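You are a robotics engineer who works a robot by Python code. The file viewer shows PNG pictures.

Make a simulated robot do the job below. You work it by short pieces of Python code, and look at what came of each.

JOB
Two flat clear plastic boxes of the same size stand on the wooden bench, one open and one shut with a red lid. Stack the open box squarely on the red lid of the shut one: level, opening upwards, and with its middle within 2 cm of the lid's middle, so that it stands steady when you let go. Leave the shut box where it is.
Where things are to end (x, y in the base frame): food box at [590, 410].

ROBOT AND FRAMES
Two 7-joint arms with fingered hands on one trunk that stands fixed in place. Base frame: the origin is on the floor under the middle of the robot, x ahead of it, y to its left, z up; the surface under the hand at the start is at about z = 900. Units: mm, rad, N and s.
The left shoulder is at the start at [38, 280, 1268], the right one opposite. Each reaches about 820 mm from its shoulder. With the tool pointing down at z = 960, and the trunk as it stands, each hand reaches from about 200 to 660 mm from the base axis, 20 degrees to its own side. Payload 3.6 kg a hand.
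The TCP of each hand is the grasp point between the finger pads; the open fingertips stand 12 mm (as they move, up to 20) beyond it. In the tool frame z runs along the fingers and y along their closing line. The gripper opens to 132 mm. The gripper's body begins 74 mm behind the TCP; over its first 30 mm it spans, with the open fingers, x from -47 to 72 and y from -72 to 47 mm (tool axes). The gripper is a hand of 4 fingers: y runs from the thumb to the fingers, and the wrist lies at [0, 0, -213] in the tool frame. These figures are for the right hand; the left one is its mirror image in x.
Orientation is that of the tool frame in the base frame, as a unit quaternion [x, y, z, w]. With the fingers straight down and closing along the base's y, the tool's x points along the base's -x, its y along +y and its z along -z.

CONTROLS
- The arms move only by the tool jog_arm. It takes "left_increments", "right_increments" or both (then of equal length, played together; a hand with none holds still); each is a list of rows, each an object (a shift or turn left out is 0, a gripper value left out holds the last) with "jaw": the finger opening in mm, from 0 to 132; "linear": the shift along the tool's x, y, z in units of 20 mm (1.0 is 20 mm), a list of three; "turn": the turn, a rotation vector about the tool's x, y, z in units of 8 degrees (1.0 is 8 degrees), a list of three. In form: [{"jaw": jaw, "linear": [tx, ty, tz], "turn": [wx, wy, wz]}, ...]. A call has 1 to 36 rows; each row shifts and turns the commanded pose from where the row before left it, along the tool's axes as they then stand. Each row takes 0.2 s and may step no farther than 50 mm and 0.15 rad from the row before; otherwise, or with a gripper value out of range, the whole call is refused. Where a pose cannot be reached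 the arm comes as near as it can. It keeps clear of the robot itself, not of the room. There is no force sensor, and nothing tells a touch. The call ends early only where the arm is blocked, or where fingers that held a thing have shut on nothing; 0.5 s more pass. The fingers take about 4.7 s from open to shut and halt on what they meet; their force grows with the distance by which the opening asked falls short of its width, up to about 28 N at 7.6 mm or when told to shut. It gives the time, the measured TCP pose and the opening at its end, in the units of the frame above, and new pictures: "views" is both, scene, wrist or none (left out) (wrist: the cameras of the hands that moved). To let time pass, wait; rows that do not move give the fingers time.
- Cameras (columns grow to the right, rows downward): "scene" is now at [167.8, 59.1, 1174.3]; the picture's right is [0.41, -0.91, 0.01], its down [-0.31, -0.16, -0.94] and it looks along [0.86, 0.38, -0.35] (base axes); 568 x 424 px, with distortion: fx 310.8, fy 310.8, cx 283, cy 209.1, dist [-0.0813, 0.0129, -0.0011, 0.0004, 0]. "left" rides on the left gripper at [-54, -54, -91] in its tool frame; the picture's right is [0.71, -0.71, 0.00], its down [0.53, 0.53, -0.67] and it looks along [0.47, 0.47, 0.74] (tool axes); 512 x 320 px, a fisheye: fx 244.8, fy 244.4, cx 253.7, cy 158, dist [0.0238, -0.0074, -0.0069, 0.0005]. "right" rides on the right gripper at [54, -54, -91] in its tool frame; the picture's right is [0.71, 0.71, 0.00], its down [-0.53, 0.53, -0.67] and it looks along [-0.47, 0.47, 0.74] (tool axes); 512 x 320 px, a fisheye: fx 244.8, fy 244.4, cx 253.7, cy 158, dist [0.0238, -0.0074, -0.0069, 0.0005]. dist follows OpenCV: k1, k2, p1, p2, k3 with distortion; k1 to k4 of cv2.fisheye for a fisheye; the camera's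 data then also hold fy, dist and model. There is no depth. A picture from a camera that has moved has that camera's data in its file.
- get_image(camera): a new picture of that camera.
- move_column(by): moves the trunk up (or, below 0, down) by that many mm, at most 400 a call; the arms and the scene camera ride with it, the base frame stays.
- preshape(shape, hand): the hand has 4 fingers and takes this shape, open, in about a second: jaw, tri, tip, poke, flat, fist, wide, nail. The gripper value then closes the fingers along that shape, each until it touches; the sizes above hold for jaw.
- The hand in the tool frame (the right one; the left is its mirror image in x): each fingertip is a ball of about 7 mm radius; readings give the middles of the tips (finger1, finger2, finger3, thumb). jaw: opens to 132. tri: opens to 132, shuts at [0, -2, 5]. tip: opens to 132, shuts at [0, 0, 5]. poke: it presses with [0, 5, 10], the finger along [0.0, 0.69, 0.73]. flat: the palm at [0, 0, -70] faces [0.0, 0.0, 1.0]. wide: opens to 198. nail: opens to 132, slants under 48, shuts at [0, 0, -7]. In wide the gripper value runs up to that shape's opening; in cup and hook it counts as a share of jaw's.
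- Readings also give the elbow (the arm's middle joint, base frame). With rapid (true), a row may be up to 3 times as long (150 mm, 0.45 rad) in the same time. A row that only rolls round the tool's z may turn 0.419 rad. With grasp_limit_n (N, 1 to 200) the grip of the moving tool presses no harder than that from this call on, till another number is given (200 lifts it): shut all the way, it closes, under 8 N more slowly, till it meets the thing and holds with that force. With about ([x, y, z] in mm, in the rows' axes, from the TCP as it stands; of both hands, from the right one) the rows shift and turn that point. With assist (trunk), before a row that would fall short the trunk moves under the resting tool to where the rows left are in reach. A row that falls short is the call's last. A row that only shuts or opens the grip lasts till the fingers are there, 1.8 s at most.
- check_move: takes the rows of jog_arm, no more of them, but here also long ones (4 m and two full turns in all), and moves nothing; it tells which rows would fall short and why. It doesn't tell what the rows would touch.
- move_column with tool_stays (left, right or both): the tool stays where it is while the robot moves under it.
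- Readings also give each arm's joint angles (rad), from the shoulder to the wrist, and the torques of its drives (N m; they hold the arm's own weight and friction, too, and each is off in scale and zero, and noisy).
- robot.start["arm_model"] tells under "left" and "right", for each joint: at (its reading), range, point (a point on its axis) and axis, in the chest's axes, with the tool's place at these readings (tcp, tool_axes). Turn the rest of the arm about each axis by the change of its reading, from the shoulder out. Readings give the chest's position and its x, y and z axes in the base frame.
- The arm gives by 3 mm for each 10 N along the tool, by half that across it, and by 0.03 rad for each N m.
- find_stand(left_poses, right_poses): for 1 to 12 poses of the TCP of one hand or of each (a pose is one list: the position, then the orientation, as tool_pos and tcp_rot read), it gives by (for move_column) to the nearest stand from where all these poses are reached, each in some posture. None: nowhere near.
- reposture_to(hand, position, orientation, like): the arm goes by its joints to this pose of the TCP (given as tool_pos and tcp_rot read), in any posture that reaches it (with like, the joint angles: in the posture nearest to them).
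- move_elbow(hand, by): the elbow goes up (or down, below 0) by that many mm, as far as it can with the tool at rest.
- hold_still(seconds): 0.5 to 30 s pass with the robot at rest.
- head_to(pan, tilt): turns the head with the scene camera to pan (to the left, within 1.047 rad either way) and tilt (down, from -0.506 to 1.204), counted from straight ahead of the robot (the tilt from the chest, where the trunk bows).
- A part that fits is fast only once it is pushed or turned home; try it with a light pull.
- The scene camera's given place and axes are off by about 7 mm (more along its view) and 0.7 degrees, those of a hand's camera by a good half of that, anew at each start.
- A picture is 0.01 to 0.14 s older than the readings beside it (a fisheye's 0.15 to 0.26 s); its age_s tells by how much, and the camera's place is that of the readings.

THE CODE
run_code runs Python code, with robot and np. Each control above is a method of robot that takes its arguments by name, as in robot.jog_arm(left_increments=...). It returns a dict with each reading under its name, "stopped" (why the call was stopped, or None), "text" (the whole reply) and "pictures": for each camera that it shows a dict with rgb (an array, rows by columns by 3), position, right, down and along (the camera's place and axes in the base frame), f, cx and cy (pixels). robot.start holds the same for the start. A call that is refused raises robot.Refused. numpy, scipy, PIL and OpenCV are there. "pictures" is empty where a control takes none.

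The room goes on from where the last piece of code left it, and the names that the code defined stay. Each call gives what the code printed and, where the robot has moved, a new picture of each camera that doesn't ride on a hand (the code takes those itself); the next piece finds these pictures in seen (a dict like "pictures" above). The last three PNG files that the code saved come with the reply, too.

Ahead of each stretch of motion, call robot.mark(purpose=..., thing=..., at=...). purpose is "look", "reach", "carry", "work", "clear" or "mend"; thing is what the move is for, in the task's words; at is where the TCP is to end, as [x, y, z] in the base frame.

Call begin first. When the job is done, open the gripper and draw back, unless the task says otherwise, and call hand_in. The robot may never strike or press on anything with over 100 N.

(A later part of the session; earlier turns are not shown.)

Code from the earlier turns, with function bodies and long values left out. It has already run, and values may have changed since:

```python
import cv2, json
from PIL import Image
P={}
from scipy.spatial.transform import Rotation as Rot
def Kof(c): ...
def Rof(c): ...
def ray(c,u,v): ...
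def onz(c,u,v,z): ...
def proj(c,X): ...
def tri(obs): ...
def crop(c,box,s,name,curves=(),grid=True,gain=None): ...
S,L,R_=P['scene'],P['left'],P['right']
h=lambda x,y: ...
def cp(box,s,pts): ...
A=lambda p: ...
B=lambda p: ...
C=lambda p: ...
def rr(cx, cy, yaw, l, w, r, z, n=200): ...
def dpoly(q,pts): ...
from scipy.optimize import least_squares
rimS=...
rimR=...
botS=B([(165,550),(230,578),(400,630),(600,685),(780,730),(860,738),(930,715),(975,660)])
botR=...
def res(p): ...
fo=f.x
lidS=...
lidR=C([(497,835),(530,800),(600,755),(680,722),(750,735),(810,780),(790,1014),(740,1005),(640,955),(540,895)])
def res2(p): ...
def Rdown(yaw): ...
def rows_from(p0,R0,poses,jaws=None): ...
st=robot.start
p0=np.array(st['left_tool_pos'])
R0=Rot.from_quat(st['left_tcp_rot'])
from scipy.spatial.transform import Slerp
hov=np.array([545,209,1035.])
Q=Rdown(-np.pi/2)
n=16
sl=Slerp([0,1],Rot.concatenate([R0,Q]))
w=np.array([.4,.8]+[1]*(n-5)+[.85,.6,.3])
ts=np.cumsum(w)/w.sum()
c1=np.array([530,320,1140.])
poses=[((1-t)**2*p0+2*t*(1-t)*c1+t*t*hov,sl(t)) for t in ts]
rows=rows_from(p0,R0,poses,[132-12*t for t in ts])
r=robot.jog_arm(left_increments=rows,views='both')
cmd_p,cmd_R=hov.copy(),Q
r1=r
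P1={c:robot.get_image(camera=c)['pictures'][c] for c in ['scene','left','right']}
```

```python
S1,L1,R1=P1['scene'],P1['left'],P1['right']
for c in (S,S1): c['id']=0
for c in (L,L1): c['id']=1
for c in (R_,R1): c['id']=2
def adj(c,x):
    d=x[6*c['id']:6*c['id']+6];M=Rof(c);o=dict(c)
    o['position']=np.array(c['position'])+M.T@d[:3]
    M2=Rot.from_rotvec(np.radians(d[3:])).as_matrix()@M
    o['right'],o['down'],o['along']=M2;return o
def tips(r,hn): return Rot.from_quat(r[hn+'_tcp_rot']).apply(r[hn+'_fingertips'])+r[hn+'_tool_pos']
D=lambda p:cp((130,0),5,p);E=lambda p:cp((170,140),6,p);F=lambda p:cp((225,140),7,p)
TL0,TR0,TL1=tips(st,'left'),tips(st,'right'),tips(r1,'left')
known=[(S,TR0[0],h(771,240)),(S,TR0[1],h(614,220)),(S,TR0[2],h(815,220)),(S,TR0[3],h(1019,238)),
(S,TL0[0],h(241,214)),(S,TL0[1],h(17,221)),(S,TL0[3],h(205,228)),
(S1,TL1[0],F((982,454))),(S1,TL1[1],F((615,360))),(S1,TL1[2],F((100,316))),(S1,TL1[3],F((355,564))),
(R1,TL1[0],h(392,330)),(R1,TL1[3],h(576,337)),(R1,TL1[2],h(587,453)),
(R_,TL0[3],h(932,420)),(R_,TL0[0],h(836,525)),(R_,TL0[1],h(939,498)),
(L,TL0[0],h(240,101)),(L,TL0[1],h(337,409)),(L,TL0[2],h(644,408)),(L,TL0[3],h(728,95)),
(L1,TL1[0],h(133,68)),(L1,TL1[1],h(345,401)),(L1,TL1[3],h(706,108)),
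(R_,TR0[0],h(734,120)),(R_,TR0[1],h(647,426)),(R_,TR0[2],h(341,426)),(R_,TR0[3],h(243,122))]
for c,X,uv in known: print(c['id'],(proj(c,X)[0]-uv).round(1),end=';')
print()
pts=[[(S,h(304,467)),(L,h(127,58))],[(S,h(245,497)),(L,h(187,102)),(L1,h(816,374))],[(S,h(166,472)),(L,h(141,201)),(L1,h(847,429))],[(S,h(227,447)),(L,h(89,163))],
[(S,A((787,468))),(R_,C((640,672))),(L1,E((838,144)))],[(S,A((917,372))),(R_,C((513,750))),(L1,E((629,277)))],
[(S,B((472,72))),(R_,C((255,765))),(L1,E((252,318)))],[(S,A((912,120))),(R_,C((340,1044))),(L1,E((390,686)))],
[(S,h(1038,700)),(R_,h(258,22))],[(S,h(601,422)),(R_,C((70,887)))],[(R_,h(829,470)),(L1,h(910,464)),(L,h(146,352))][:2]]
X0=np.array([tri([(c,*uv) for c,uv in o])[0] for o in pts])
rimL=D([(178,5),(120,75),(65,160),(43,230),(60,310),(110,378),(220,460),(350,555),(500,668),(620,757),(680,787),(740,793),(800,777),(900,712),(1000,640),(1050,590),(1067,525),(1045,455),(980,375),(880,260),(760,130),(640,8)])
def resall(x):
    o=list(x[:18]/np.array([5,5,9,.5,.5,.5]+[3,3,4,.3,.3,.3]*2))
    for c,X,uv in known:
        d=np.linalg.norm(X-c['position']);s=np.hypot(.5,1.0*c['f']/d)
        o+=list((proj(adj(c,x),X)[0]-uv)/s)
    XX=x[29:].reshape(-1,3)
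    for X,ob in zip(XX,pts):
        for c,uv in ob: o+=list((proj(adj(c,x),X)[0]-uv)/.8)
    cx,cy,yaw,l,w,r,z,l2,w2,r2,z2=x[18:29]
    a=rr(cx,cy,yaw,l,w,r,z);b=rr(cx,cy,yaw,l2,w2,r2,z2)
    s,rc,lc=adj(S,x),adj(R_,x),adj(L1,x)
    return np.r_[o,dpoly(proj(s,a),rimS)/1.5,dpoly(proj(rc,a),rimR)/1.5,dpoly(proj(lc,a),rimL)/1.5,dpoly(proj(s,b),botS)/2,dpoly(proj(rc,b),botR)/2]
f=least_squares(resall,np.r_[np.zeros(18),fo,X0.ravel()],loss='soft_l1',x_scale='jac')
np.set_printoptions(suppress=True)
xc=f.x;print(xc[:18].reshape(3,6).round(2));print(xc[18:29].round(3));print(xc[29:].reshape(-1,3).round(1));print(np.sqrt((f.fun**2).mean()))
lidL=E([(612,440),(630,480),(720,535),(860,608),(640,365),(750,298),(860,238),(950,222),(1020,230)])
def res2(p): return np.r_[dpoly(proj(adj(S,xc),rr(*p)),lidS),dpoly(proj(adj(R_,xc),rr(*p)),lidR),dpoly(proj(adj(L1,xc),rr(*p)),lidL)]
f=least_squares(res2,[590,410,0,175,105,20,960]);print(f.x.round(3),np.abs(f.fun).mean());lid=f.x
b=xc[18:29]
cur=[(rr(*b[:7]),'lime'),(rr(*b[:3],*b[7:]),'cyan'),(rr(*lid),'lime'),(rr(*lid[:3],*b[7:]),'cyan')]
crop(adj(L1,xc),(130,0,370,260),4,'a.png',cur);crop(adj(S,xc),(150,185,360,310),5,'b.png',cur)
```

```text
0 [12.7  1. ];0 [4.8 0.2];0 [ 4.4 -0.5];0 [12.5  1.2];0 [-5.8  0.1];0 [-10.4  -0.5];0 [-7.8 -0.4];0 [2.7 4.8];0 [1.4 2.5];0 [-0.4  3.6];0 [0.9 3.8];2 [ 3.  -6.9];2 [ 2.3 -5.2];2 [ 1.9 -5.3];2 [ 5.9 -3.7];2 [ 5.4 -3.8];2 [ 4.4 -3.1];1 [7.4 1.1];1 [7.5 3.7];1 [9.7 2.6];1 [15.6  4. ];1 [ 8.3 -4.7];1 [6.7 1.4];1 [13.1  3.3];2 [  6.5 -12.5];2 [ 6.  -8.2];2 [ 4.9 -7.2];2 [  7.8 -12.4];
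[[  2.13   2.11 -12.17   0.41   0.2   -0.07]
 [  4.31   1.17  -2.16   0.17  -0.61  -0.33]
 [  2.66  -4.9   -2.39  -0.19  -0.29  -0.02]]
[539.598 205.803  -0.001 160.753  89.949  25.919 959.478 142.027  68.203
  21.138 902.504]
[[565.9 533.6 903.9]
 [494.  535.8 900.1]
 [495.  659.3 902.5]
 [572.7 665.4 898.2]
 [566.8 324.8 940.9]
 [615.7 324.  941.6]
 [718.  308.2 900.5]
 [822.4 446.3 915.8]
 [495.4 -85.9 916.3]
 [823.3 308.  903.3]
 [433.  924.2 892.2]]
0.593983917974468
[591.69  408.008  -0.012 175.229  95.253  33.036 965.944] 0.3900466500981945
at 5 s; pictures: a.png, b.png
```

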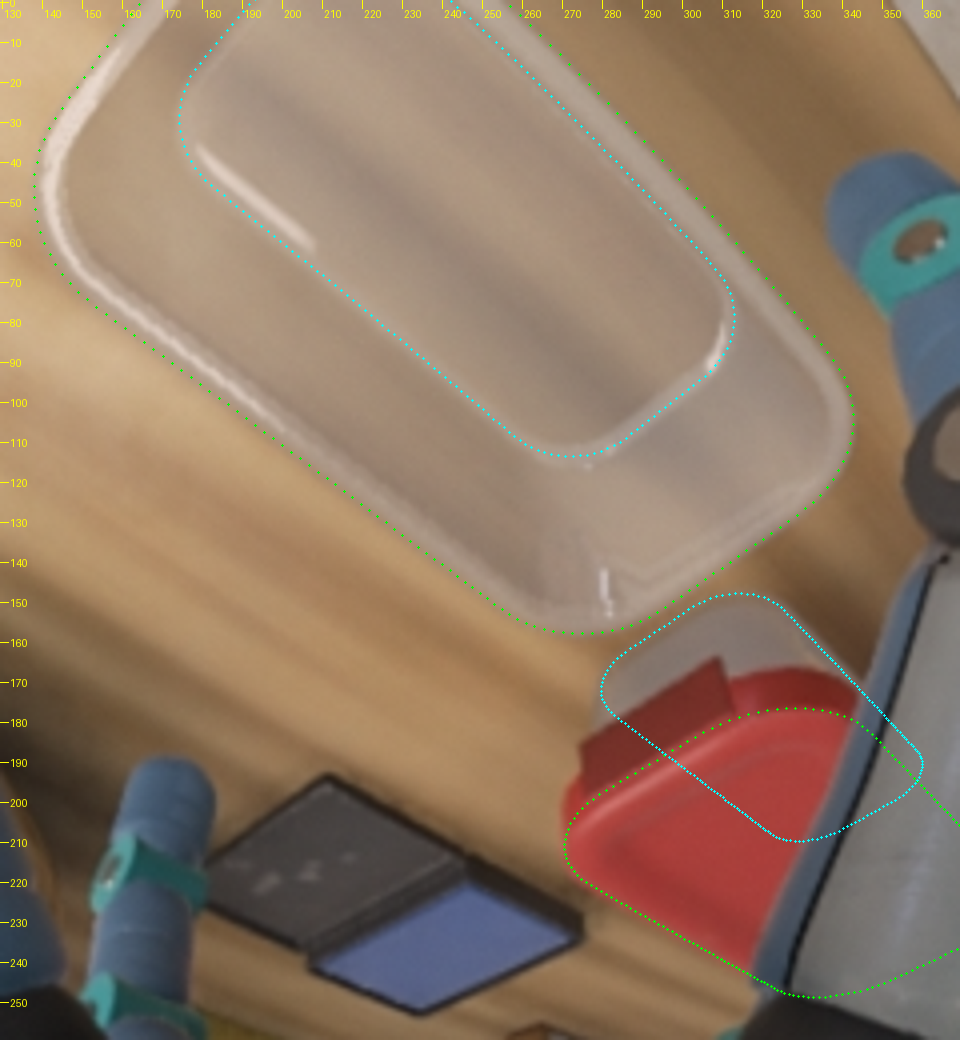

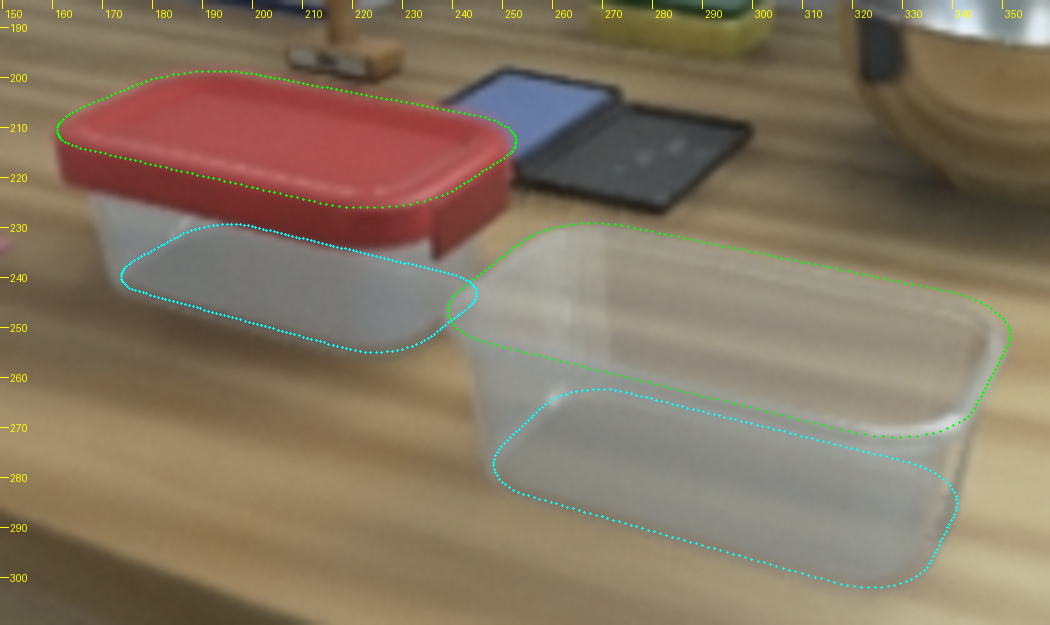

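```python
def go(points,Rs=None,jaws=None,**kw):
    global cmd_p,cmd_R
    Rs=Rs or [cmd_R]*len(points)
    rows=rows_from(cmd_p,cmd_R,list(zip(points,Rs)),jaws)
    r=robot.jog_arm(left_increments=rows,**kw)
    cmd_p,cmd_R=np.array(points[-1],float),Rs[-1]
    print({k:r[k] for k in ['stopped','time_s','left_tool_pos','left_tcp_rot','left_width','left_fingertips','left_joint torques']})
    return r
def pics():
    o={c:robot.get_image(camera=c)['pictures'][c] for c in ['scene','left','right']}
    for i,c in enumerate(o): o[c]['id']=i
    return o
g=np.array([540.5,207.3,954])
robot.mark(purpose='reach',thing='open food box',at=[540,206,953])
zs=[.12,.35,.6,.8,.94,1];xs=[.3,.7,.95,1,1,1]
r2=go([np.r_[cmd_p[:2]+(g-cmd_p)[:2]*a,cmd_p[2]+(g-cmd_p)[2]*b_] for a,b_ in zip(xs,zs)],jaws=[120,116,112,108,104,104])
P2=pics()
crop(adj(P2['left'],xc),(0,0,512,320),2,'a.png',cur[:1],grid=False);crop(adj(P2['scene'],xc),(215,185,385,310),6,'b.png',cur[:1])
crop(adj(P2['right'],xc),(180,90,340,230),6,'c.png',cur[:1])
```

```text
{'stopped': None, 'time_s': 6.9, 'left_tool_pos': [538.8, 205.8, 953.4], 'left_tcp_rot': [0.707, 0.707, 0.002, -0.003], 'left_width': 102.0, 'left_fingertips': [[-91.5, -0.3, -6.3], [-0.3, 59.0, 6.3], [92.9, 0.5, -6.6], [0.2, -57.9, 5.4]], 'left_joint torques': [16.17, 3.47, 5.89, 1.71, 0.09, 0.05, 0.08]}
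at 7 s; pictures: scene, a.png, b.png, c.png
```

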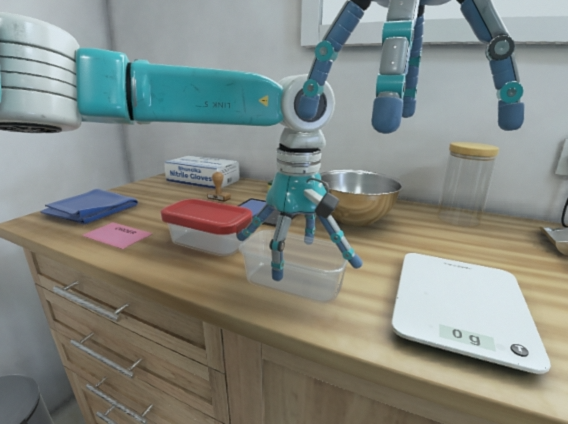

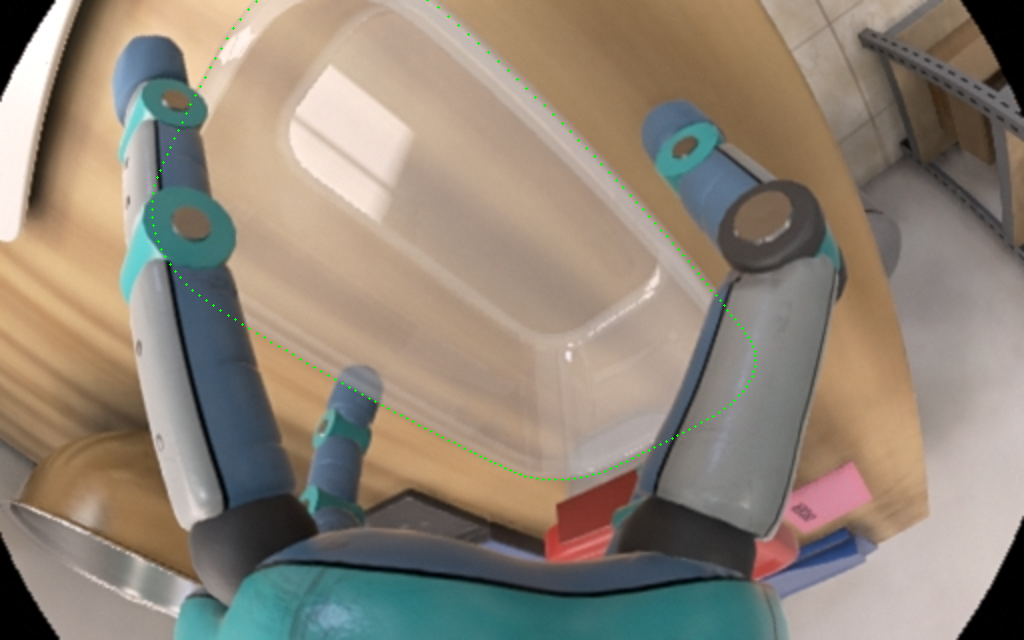

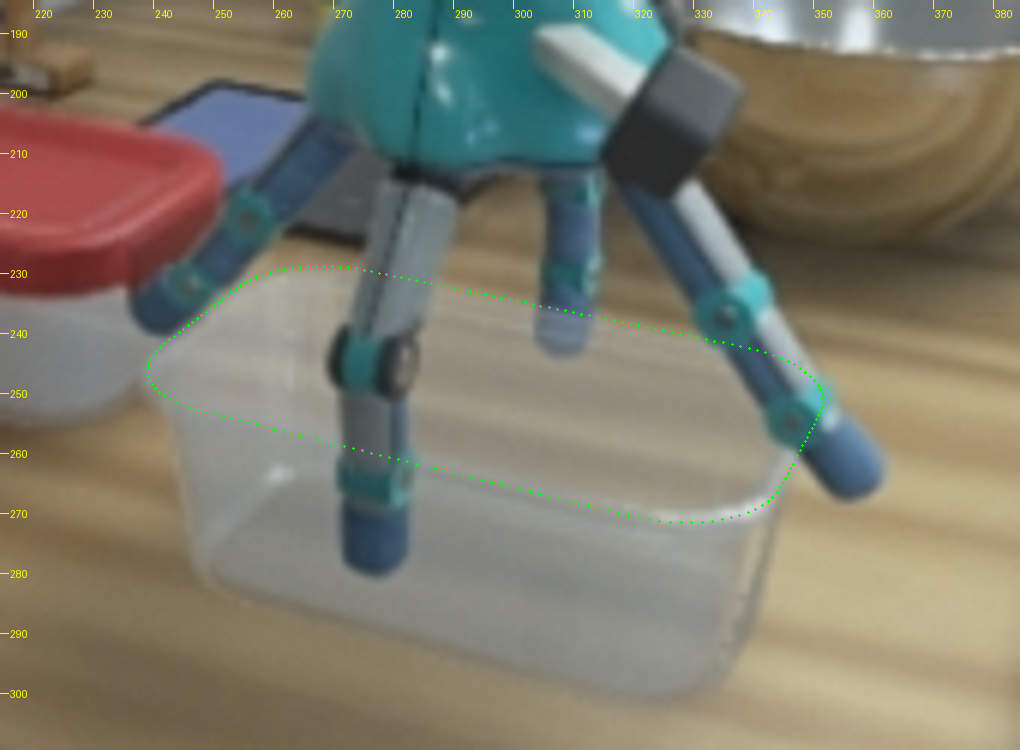

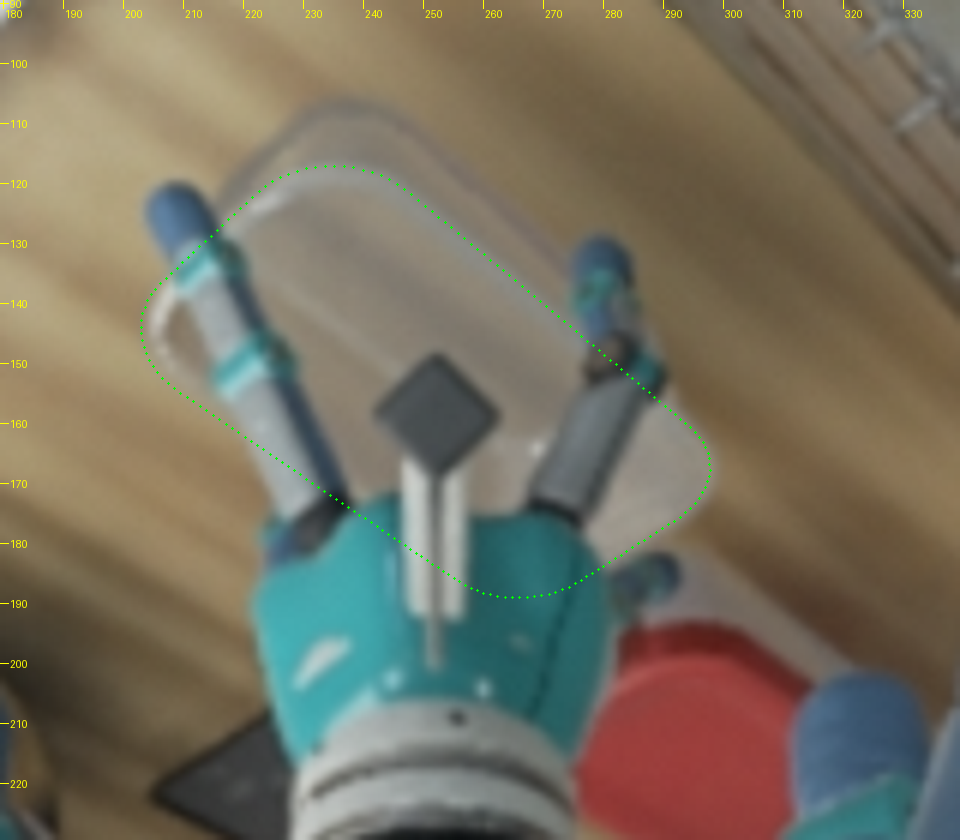

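```python
r3=go([cmd_p],jaws=[0],grasp_limit_n=10)
P3=pics()
crop(adj(P3['left'],xc),(0,0,512,320),2,'a.png',cur[:1],grid=False);crop(adj(P3['scene'],xc),(215,185,385,310),6,'b.png',cur[:2])
```

```text
{'stopped': None, 'time_s': 9.0, 'left_tool_pos': [538.6, 205.6, 953.0], 'left_tcp_rot': [0.707, 0.707, 0.002, -0.003], 'left_width': 78.6, 'left_fingertips': [[-89.1, 0.0, -4.3], [0.5, 45.3, 4.7], [90.4, 0.3, -5.4], [0.1, -46.7, 4.6]], 'left_joint torques': [16.27, 3.85, 6.31, 1.64, 0.04, 0.08, 0.07]}
at 9 s; pictures: scene, a.png, b.png
```

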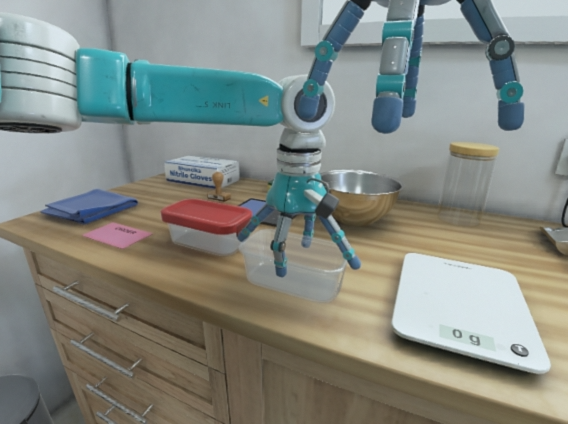

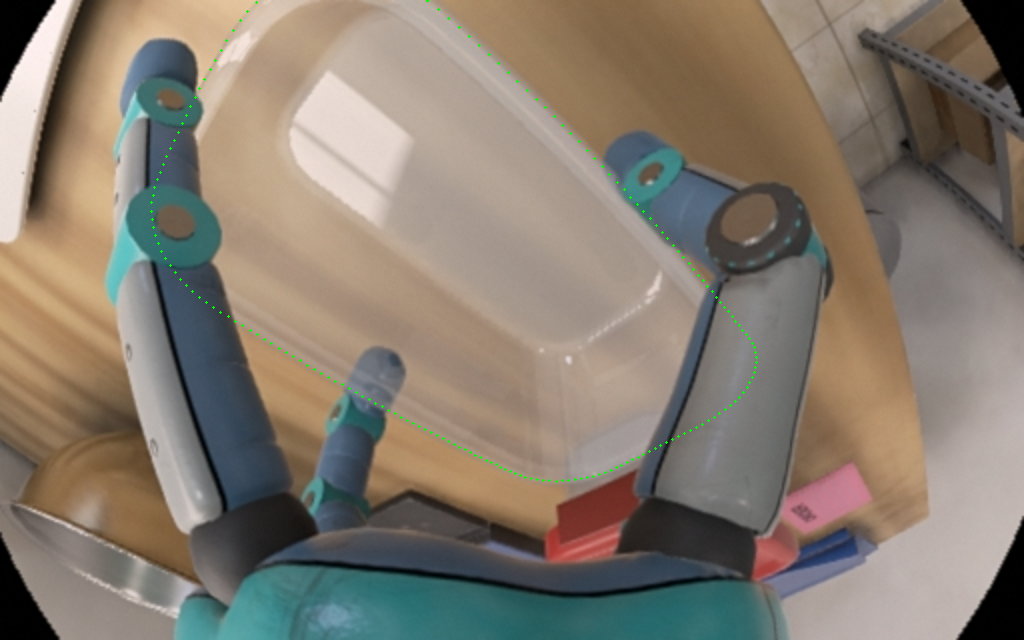

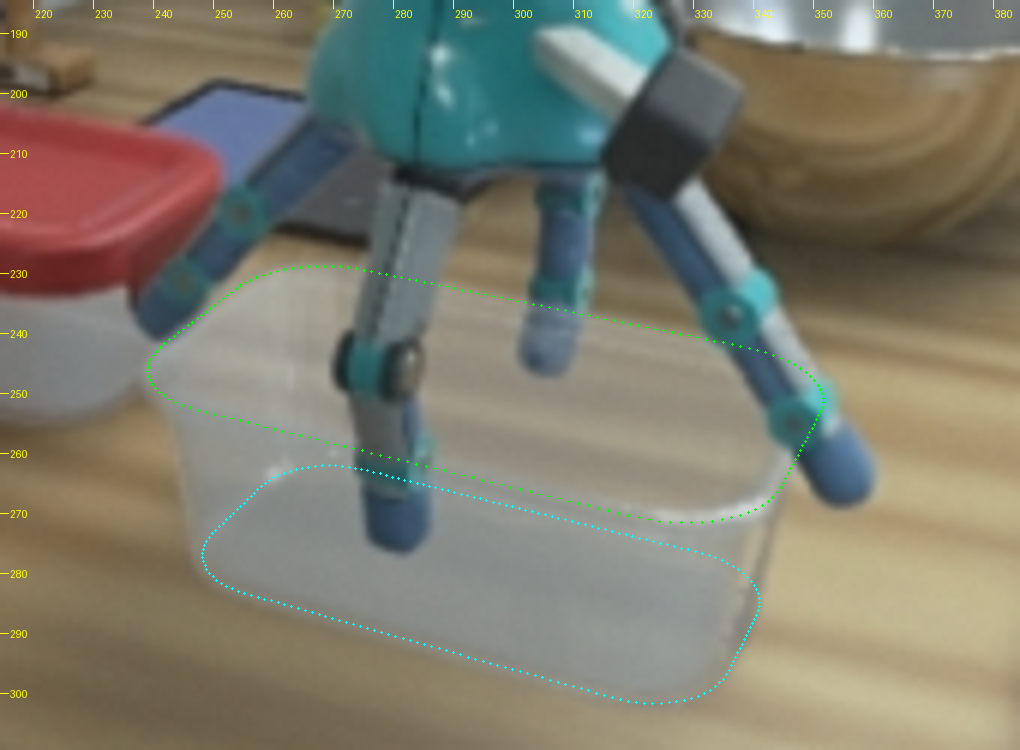

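```python
from scipy.interpolate import PchipInterpolator
robot.mark(purpose='carry',thing='open food box',at=[591,408,1013])
g=cmd_p.copy()
W=np.array([[0,0,0],[0,0,35],[2,6,70],[8,30,96],[20,78,104],[38,148,102],[49,190,94],[52.3,202.5,82]])+g
s=np.r_[0,np.cumsum(np.linalg.norm(np.diff(W,axis=0),axis=1))];pc=PchipInterpolator(s/s[-1],W)
w=np.array([.25,.5,.8]+[1]*10+[.8,.6,.4,.2]);ts=np.cumsum(w)/w.sum();ts[-1]=1
r4=go([pc(t) for t in ts],Rs=[Rdown(-np.pi/2-.012*t) for t in ts])
P4=pics()
def boxpts(r,ref=r3):
    Ra=Rot.from_quat(ref['left_tcp_rot']);Rb=Rot.from_quat(r['left_tcp_rot'])
    return [((Rb*Ra.inv()).apply(X-ref['left_tool_pos'])+r['left_tool_pos'],c) for X,c in cur[:2]]
cv=boxpts(r4)+[(rr(*lid),'yellow')]
crop(adj(P4['left'],xc),(0,0,512,320),2,'a.png',cv,grid=False);crop(adj(P4['scene'],xc),(140,140,280,270),7,'b.png',cv)
crop(adj(P4['right'],xc),(240,170,360,290),7,'c.png',cv)
```

```text
{'stopped': None, 'time_s': 12.9, 'left_tool_pos': [593.0, 410.0, 1036.1], 'left_tcp_rot': [0.71, 0.704, 0.003, -0.003], 'left_width': 78.6, 'left_fingertips': [[-89.1, 0.0, -4.3], [0.5, 45.3, 4.7], [90.4, 0.3, -5.4], [0.1, -46.7, 4.6]], 'left_joint torques': [16.85, 4.87, 5.34, 0.45, -0.02, 0.02, 0.02]}
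at 13 s; pictures: scene, a.png, b.png, c.png
```

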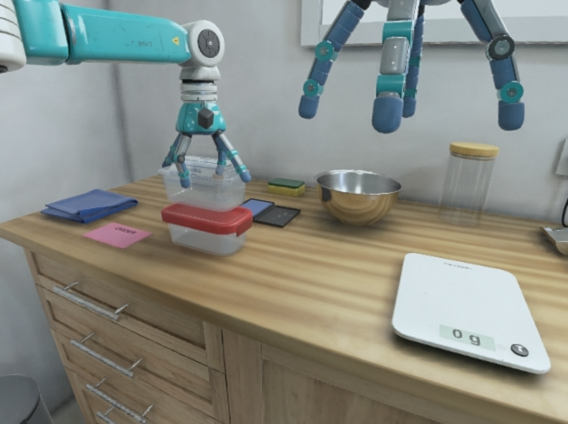

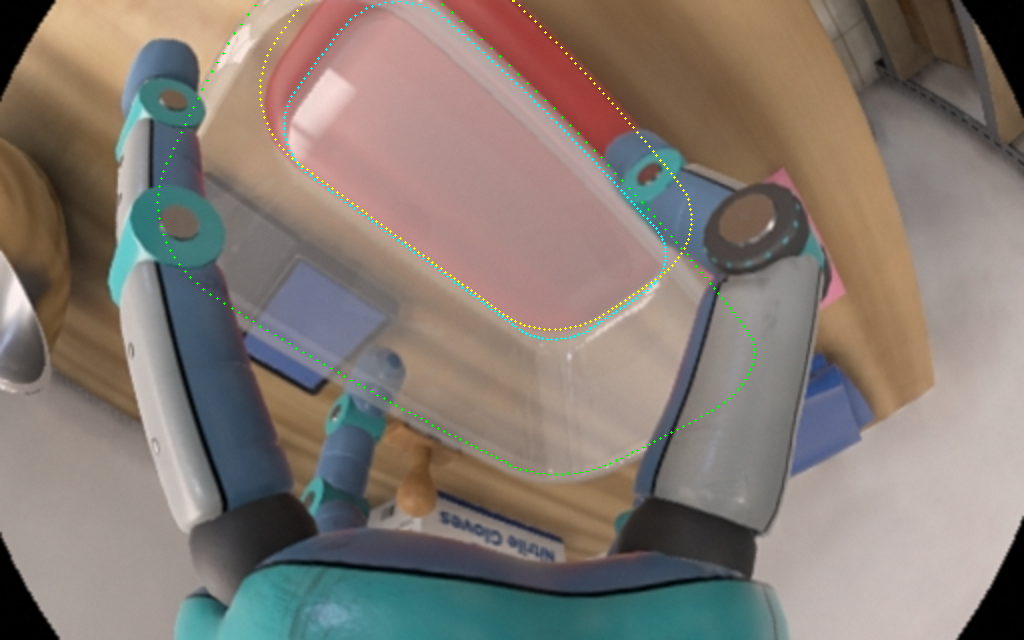

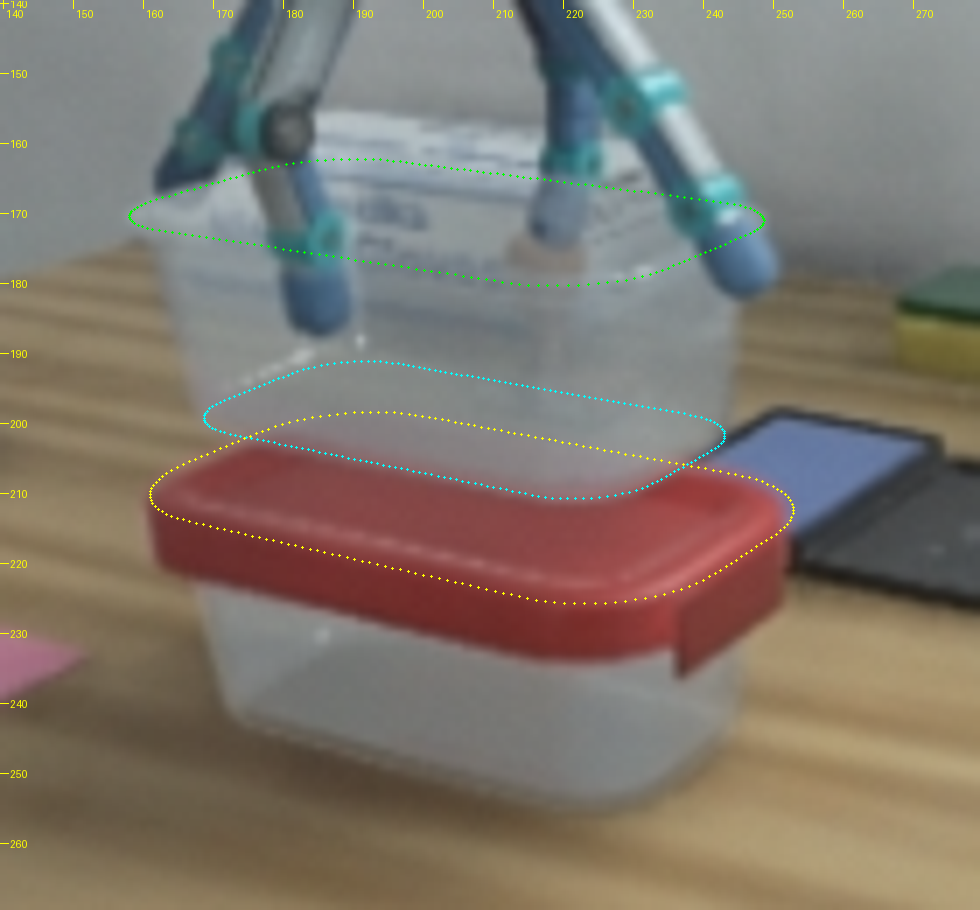

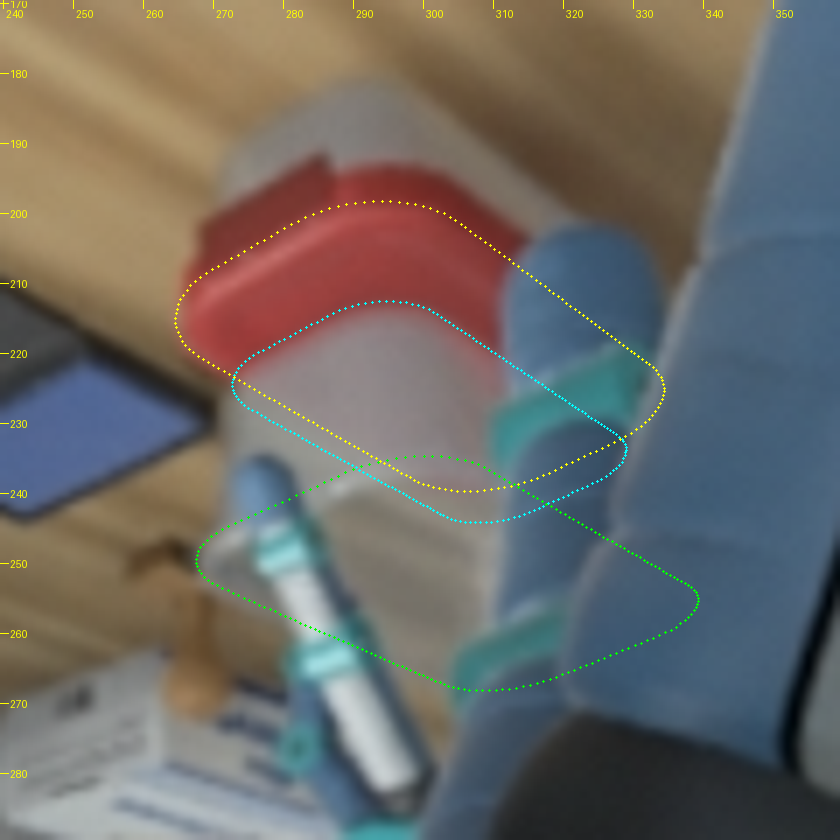

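```python
crop(P4['left'],(90,0,380,250),4,'a.png',gain=1.8)
c=dict(P4['left']);lab=cv2.cvtColor(c['rgb'],cv2.COLOR_RGB2LAB).astype(float)
v=np.clip((lab[...,1]-0.4*lab[...,2]-75)*9,0,255).astype(np.uint8);c['rgb']=np.dstack([v]*3)
crop(c,(90,0,380,250),4,'b.png')
crop(P4['scene'],(140,140,280,270),7,'c.png',gain=2)
```

```text
at 13 s; pictures: a.png, b.png, c.png
```

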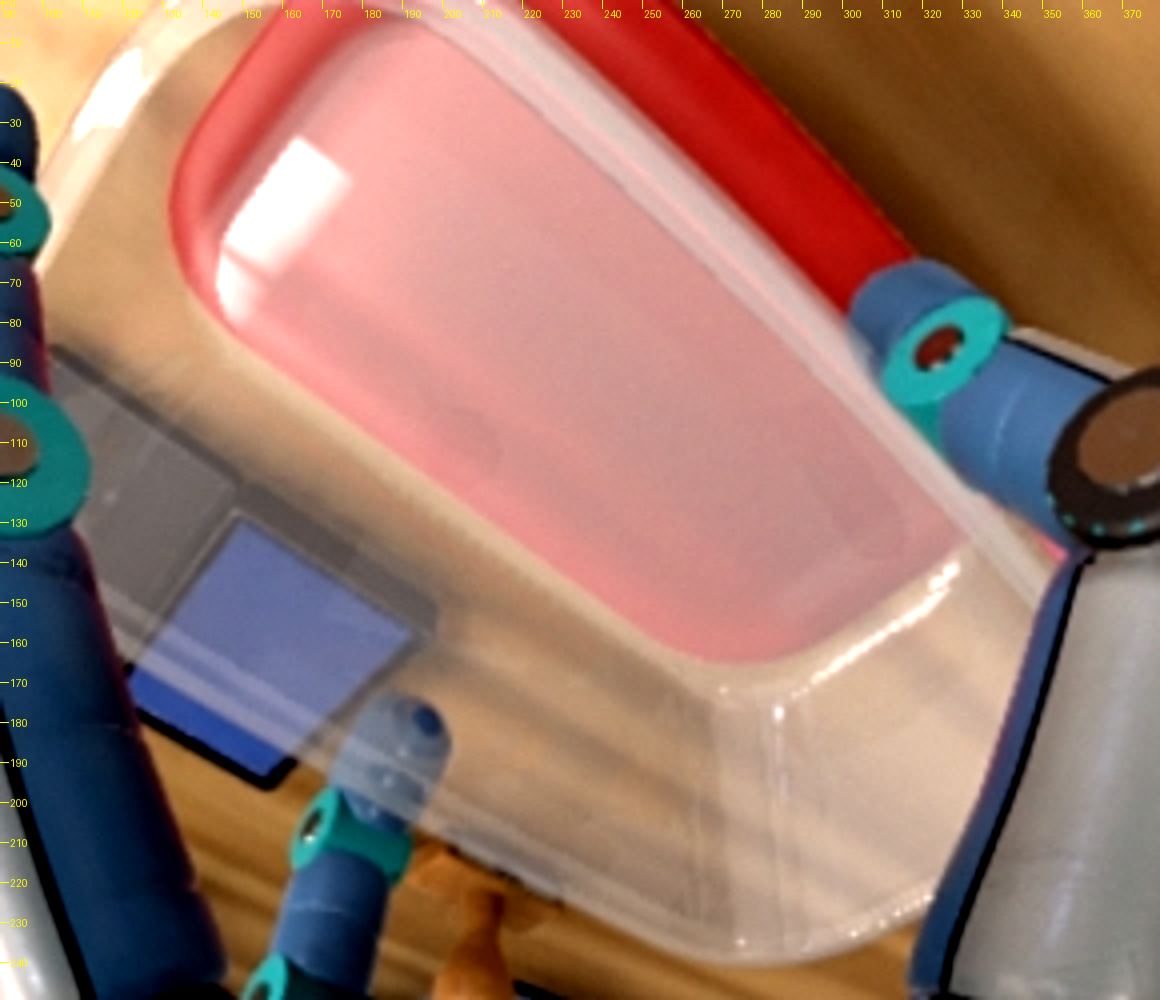

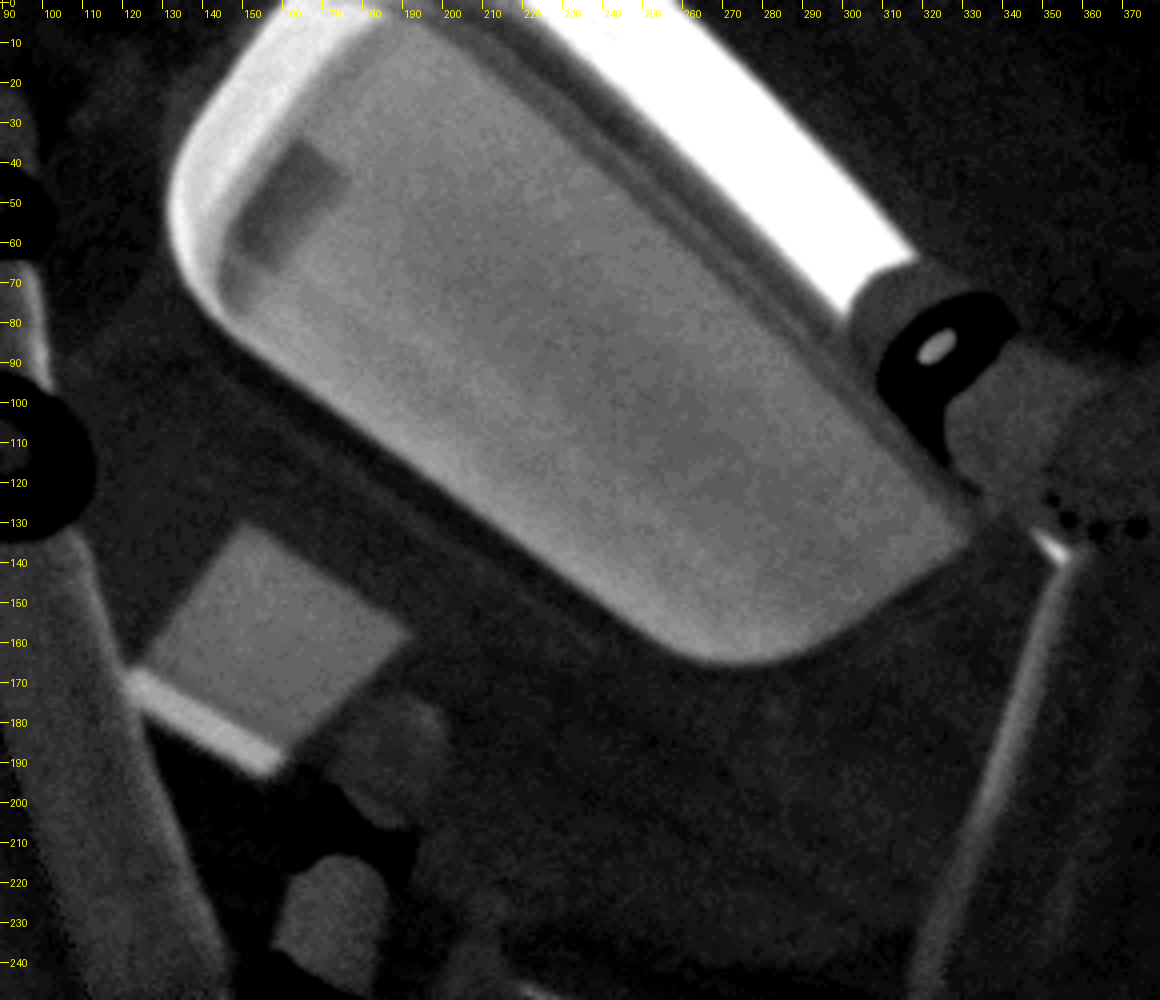

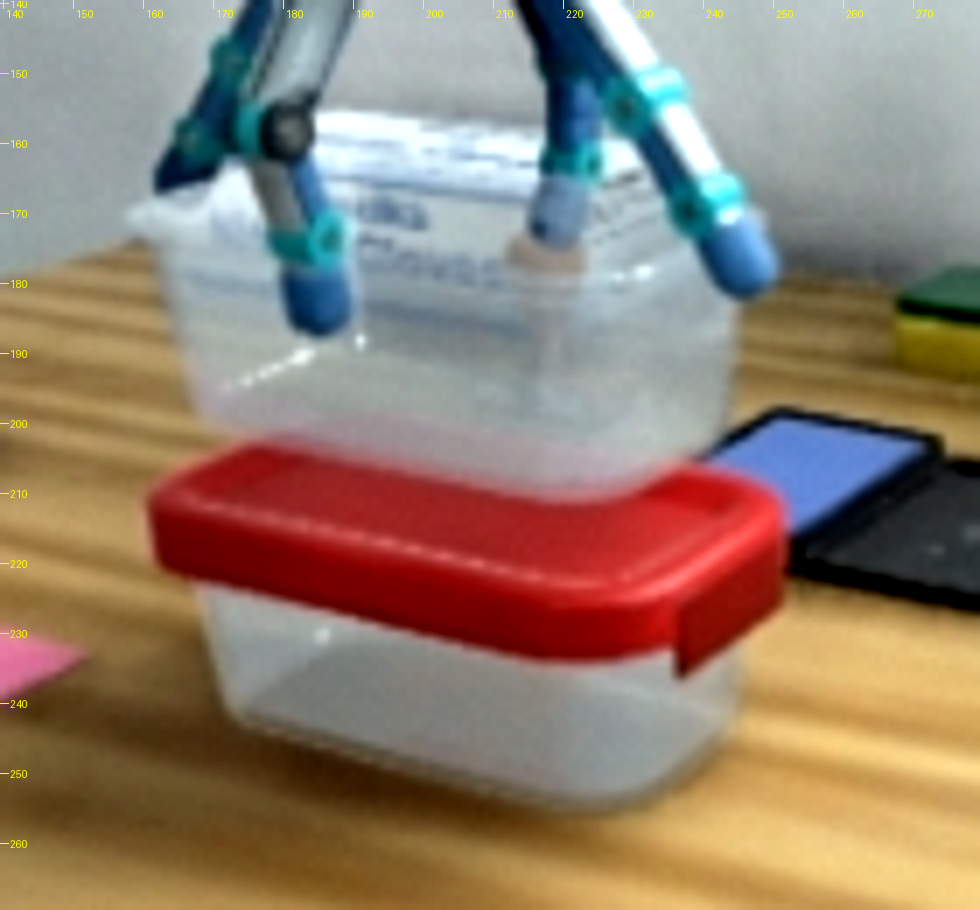

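```python
G=lambda p:cp((90,0),4,p)
lid4=G([(272,8),(220,80),(180,150),(168,210),(182,275),(230,335),(330,410),(450,495),(570,578),(660,641),(735,664),(800,652),(880,603),(955,552),(685,12),(760,85),(840,168),(910,246)])
rim4=G([(135,15),(80,92),(45,160),(130,673),(250,742),(400,825),(560,902),(680,951),(750,967),(830,959),(905,932),(530,10),(620,92),(730,200),(830,302)])
L4=adj(P4['left'],xc)
for z in [962,966]:
    f=least_squares(lambda p:dpoly(proj(L4,rr(*p,z)),lid4),lid[:6]);print('lid',z,f.x.round(3),np.abs(f.fun).mean())
def res2(p): return np.r_[dpoly(proj(adj(S,xc),rr(*p)),lidS),dpoly(proj(adj(R_,xc),rr(*p)),lidR),dpoly(proj(adj(L1,xc),rr(*p)),lidL),dpoly(proj(L4,rr(*p)),lid4)]
f=least_squares(res2,lid);print('lid all',f.x.round(3),np.abs(f.fun).mean());lid2=f.x
f=least_squares(lambda p:dpoly(proj(L4,rr(*p[:3],*b[3:6],p[3])),rim4),[592,410,0,1042]);print('rim',f.x.round(3),np.abs(f.fun).mean())
f=least_squares(lambda p:dpoly(proj(L4,rr(*p,1043)),rim4),[592,410,0,160,90,25]);print('rim',f.x.round(3),np.abs(f.fun).mean())
for rr_,PP in [(r1,P1),(r2,P2),(r3,P3),(r4,P4)]:
    print((PP['left']['position']-Rot.from_quat(rr_['left_tcp_rot']).apply([-54,-54,-91])).round(1),rr_['left_tool_pos'])
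print(cmd_p)
crop(adj(S,xc),(150,185,270,270),9,'a.png',[(rr(*lid2[:3],142,68,21,961),'cyan')])
crop(adj(L1,xc),(250,140,360,250),9,'b.png',[(rr(*lid2[:3],142,68,21,961),'cyan')])
```

```text
lid 962 [593.393 410.812   0.004 174.373 100.738  31.545] 0.17025336982996817
lid 966 [592.016 409.553   0.004 170.219  98.338  30.793] 0.17025336961387083
lid all [592.521 409.845   0.001 172.394  98.727  32.051 964.576] 0.5581322722431606
rim [ 592.972  410.669   -0.003 1047.807] 0.7946969096108262
rim [596.474 412.931   0.004 168.223  96.295  28.387] 0.5341360923761276
[ 543.5  207.3 1032.1] [543.8, 206.7, 1033.2]
[538.4 205.  951.2] [538.8, 205.8, 953.4]
[538.3 204.8 950.9] [538.6, 205.6, 953.0]
[ 593.5  409.6 1037. ] [593.0, 410.0, 1036.1]
[ 592.8  409.8 1036. ]
at 13 s; pictures: a.png, b.png
```

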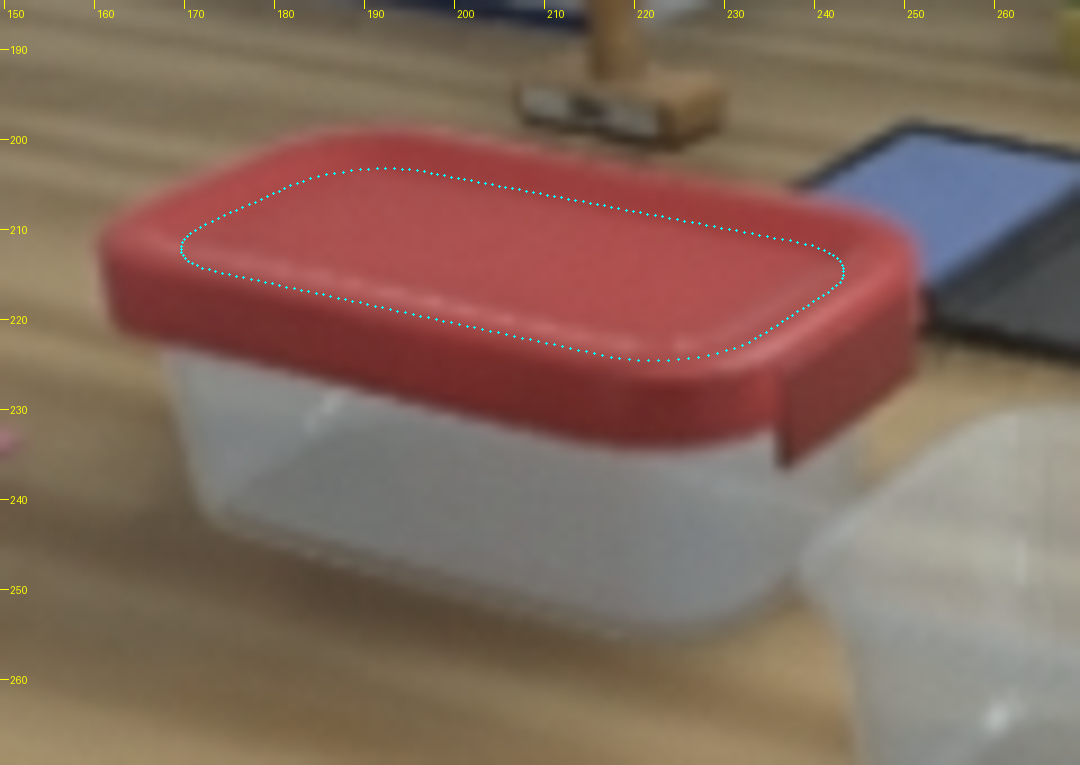

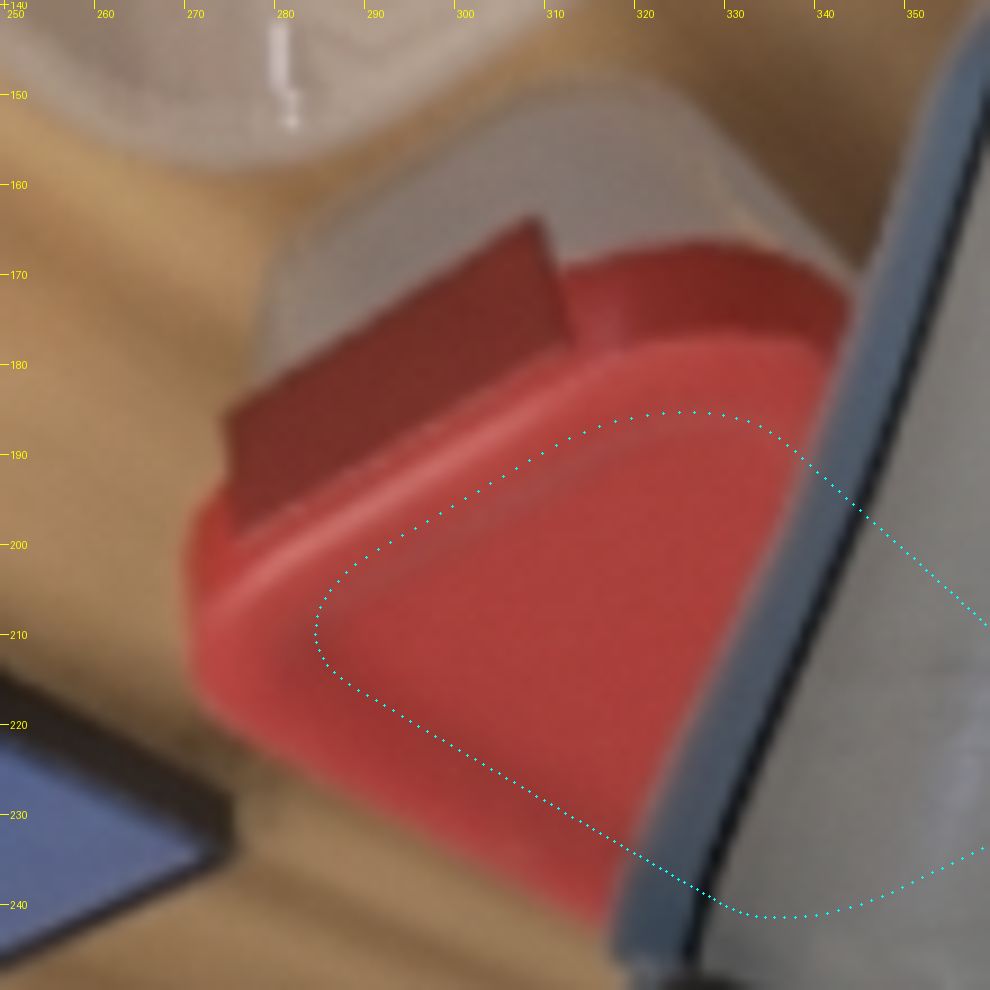

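```python
robot.mark(purpose='carry',thing='open food box',at=[592,409,1013])
a0=cmd_p.copy();d=np.array([-.5,-.3,-23.])
fr=[.2,.45,.68,.84,.94,1]
r5=go([a0+d*t for t in fr],Rs=[Rdown(-np.pi/2-.012+.004*t) for t in fr])
P5=pics()
crop(P5['left'],(90,0,380,250),4,'a.png',gain=1.8)
crop(P5['scene'],(140,140,280,270),7,'b.png',gain=2)
crop(P5['right'],(240,170,360,290),7,'c.png',gain=1.5)
print(P5['left']['position'],P4['left']['position'])
```

```text
{'stopped': None, 'time_s': 14.4, 'left_tool_pos': [591.6, 410.1, 1017.9], 'left_tcp_rot': [0.71, 0.704, 0.005, -0.001], 'left_width': 77.9, 'left_fingertips': [[-89.1, 0.0, -4.3], [0.5, 45.3, 4.7], [90.4, 0.3, -5.4], [0.1, -46.7, 4.6]], 'left_joint torques': [12.53, 4.77, 3.73, 0.77, 0.01, 0.11, 0.09]}
[ 535.4  354.1 1107.1] [ 539.   355.3 1127.5]
at 14 s; pictures: scene, a.png, b.png, c.png
```

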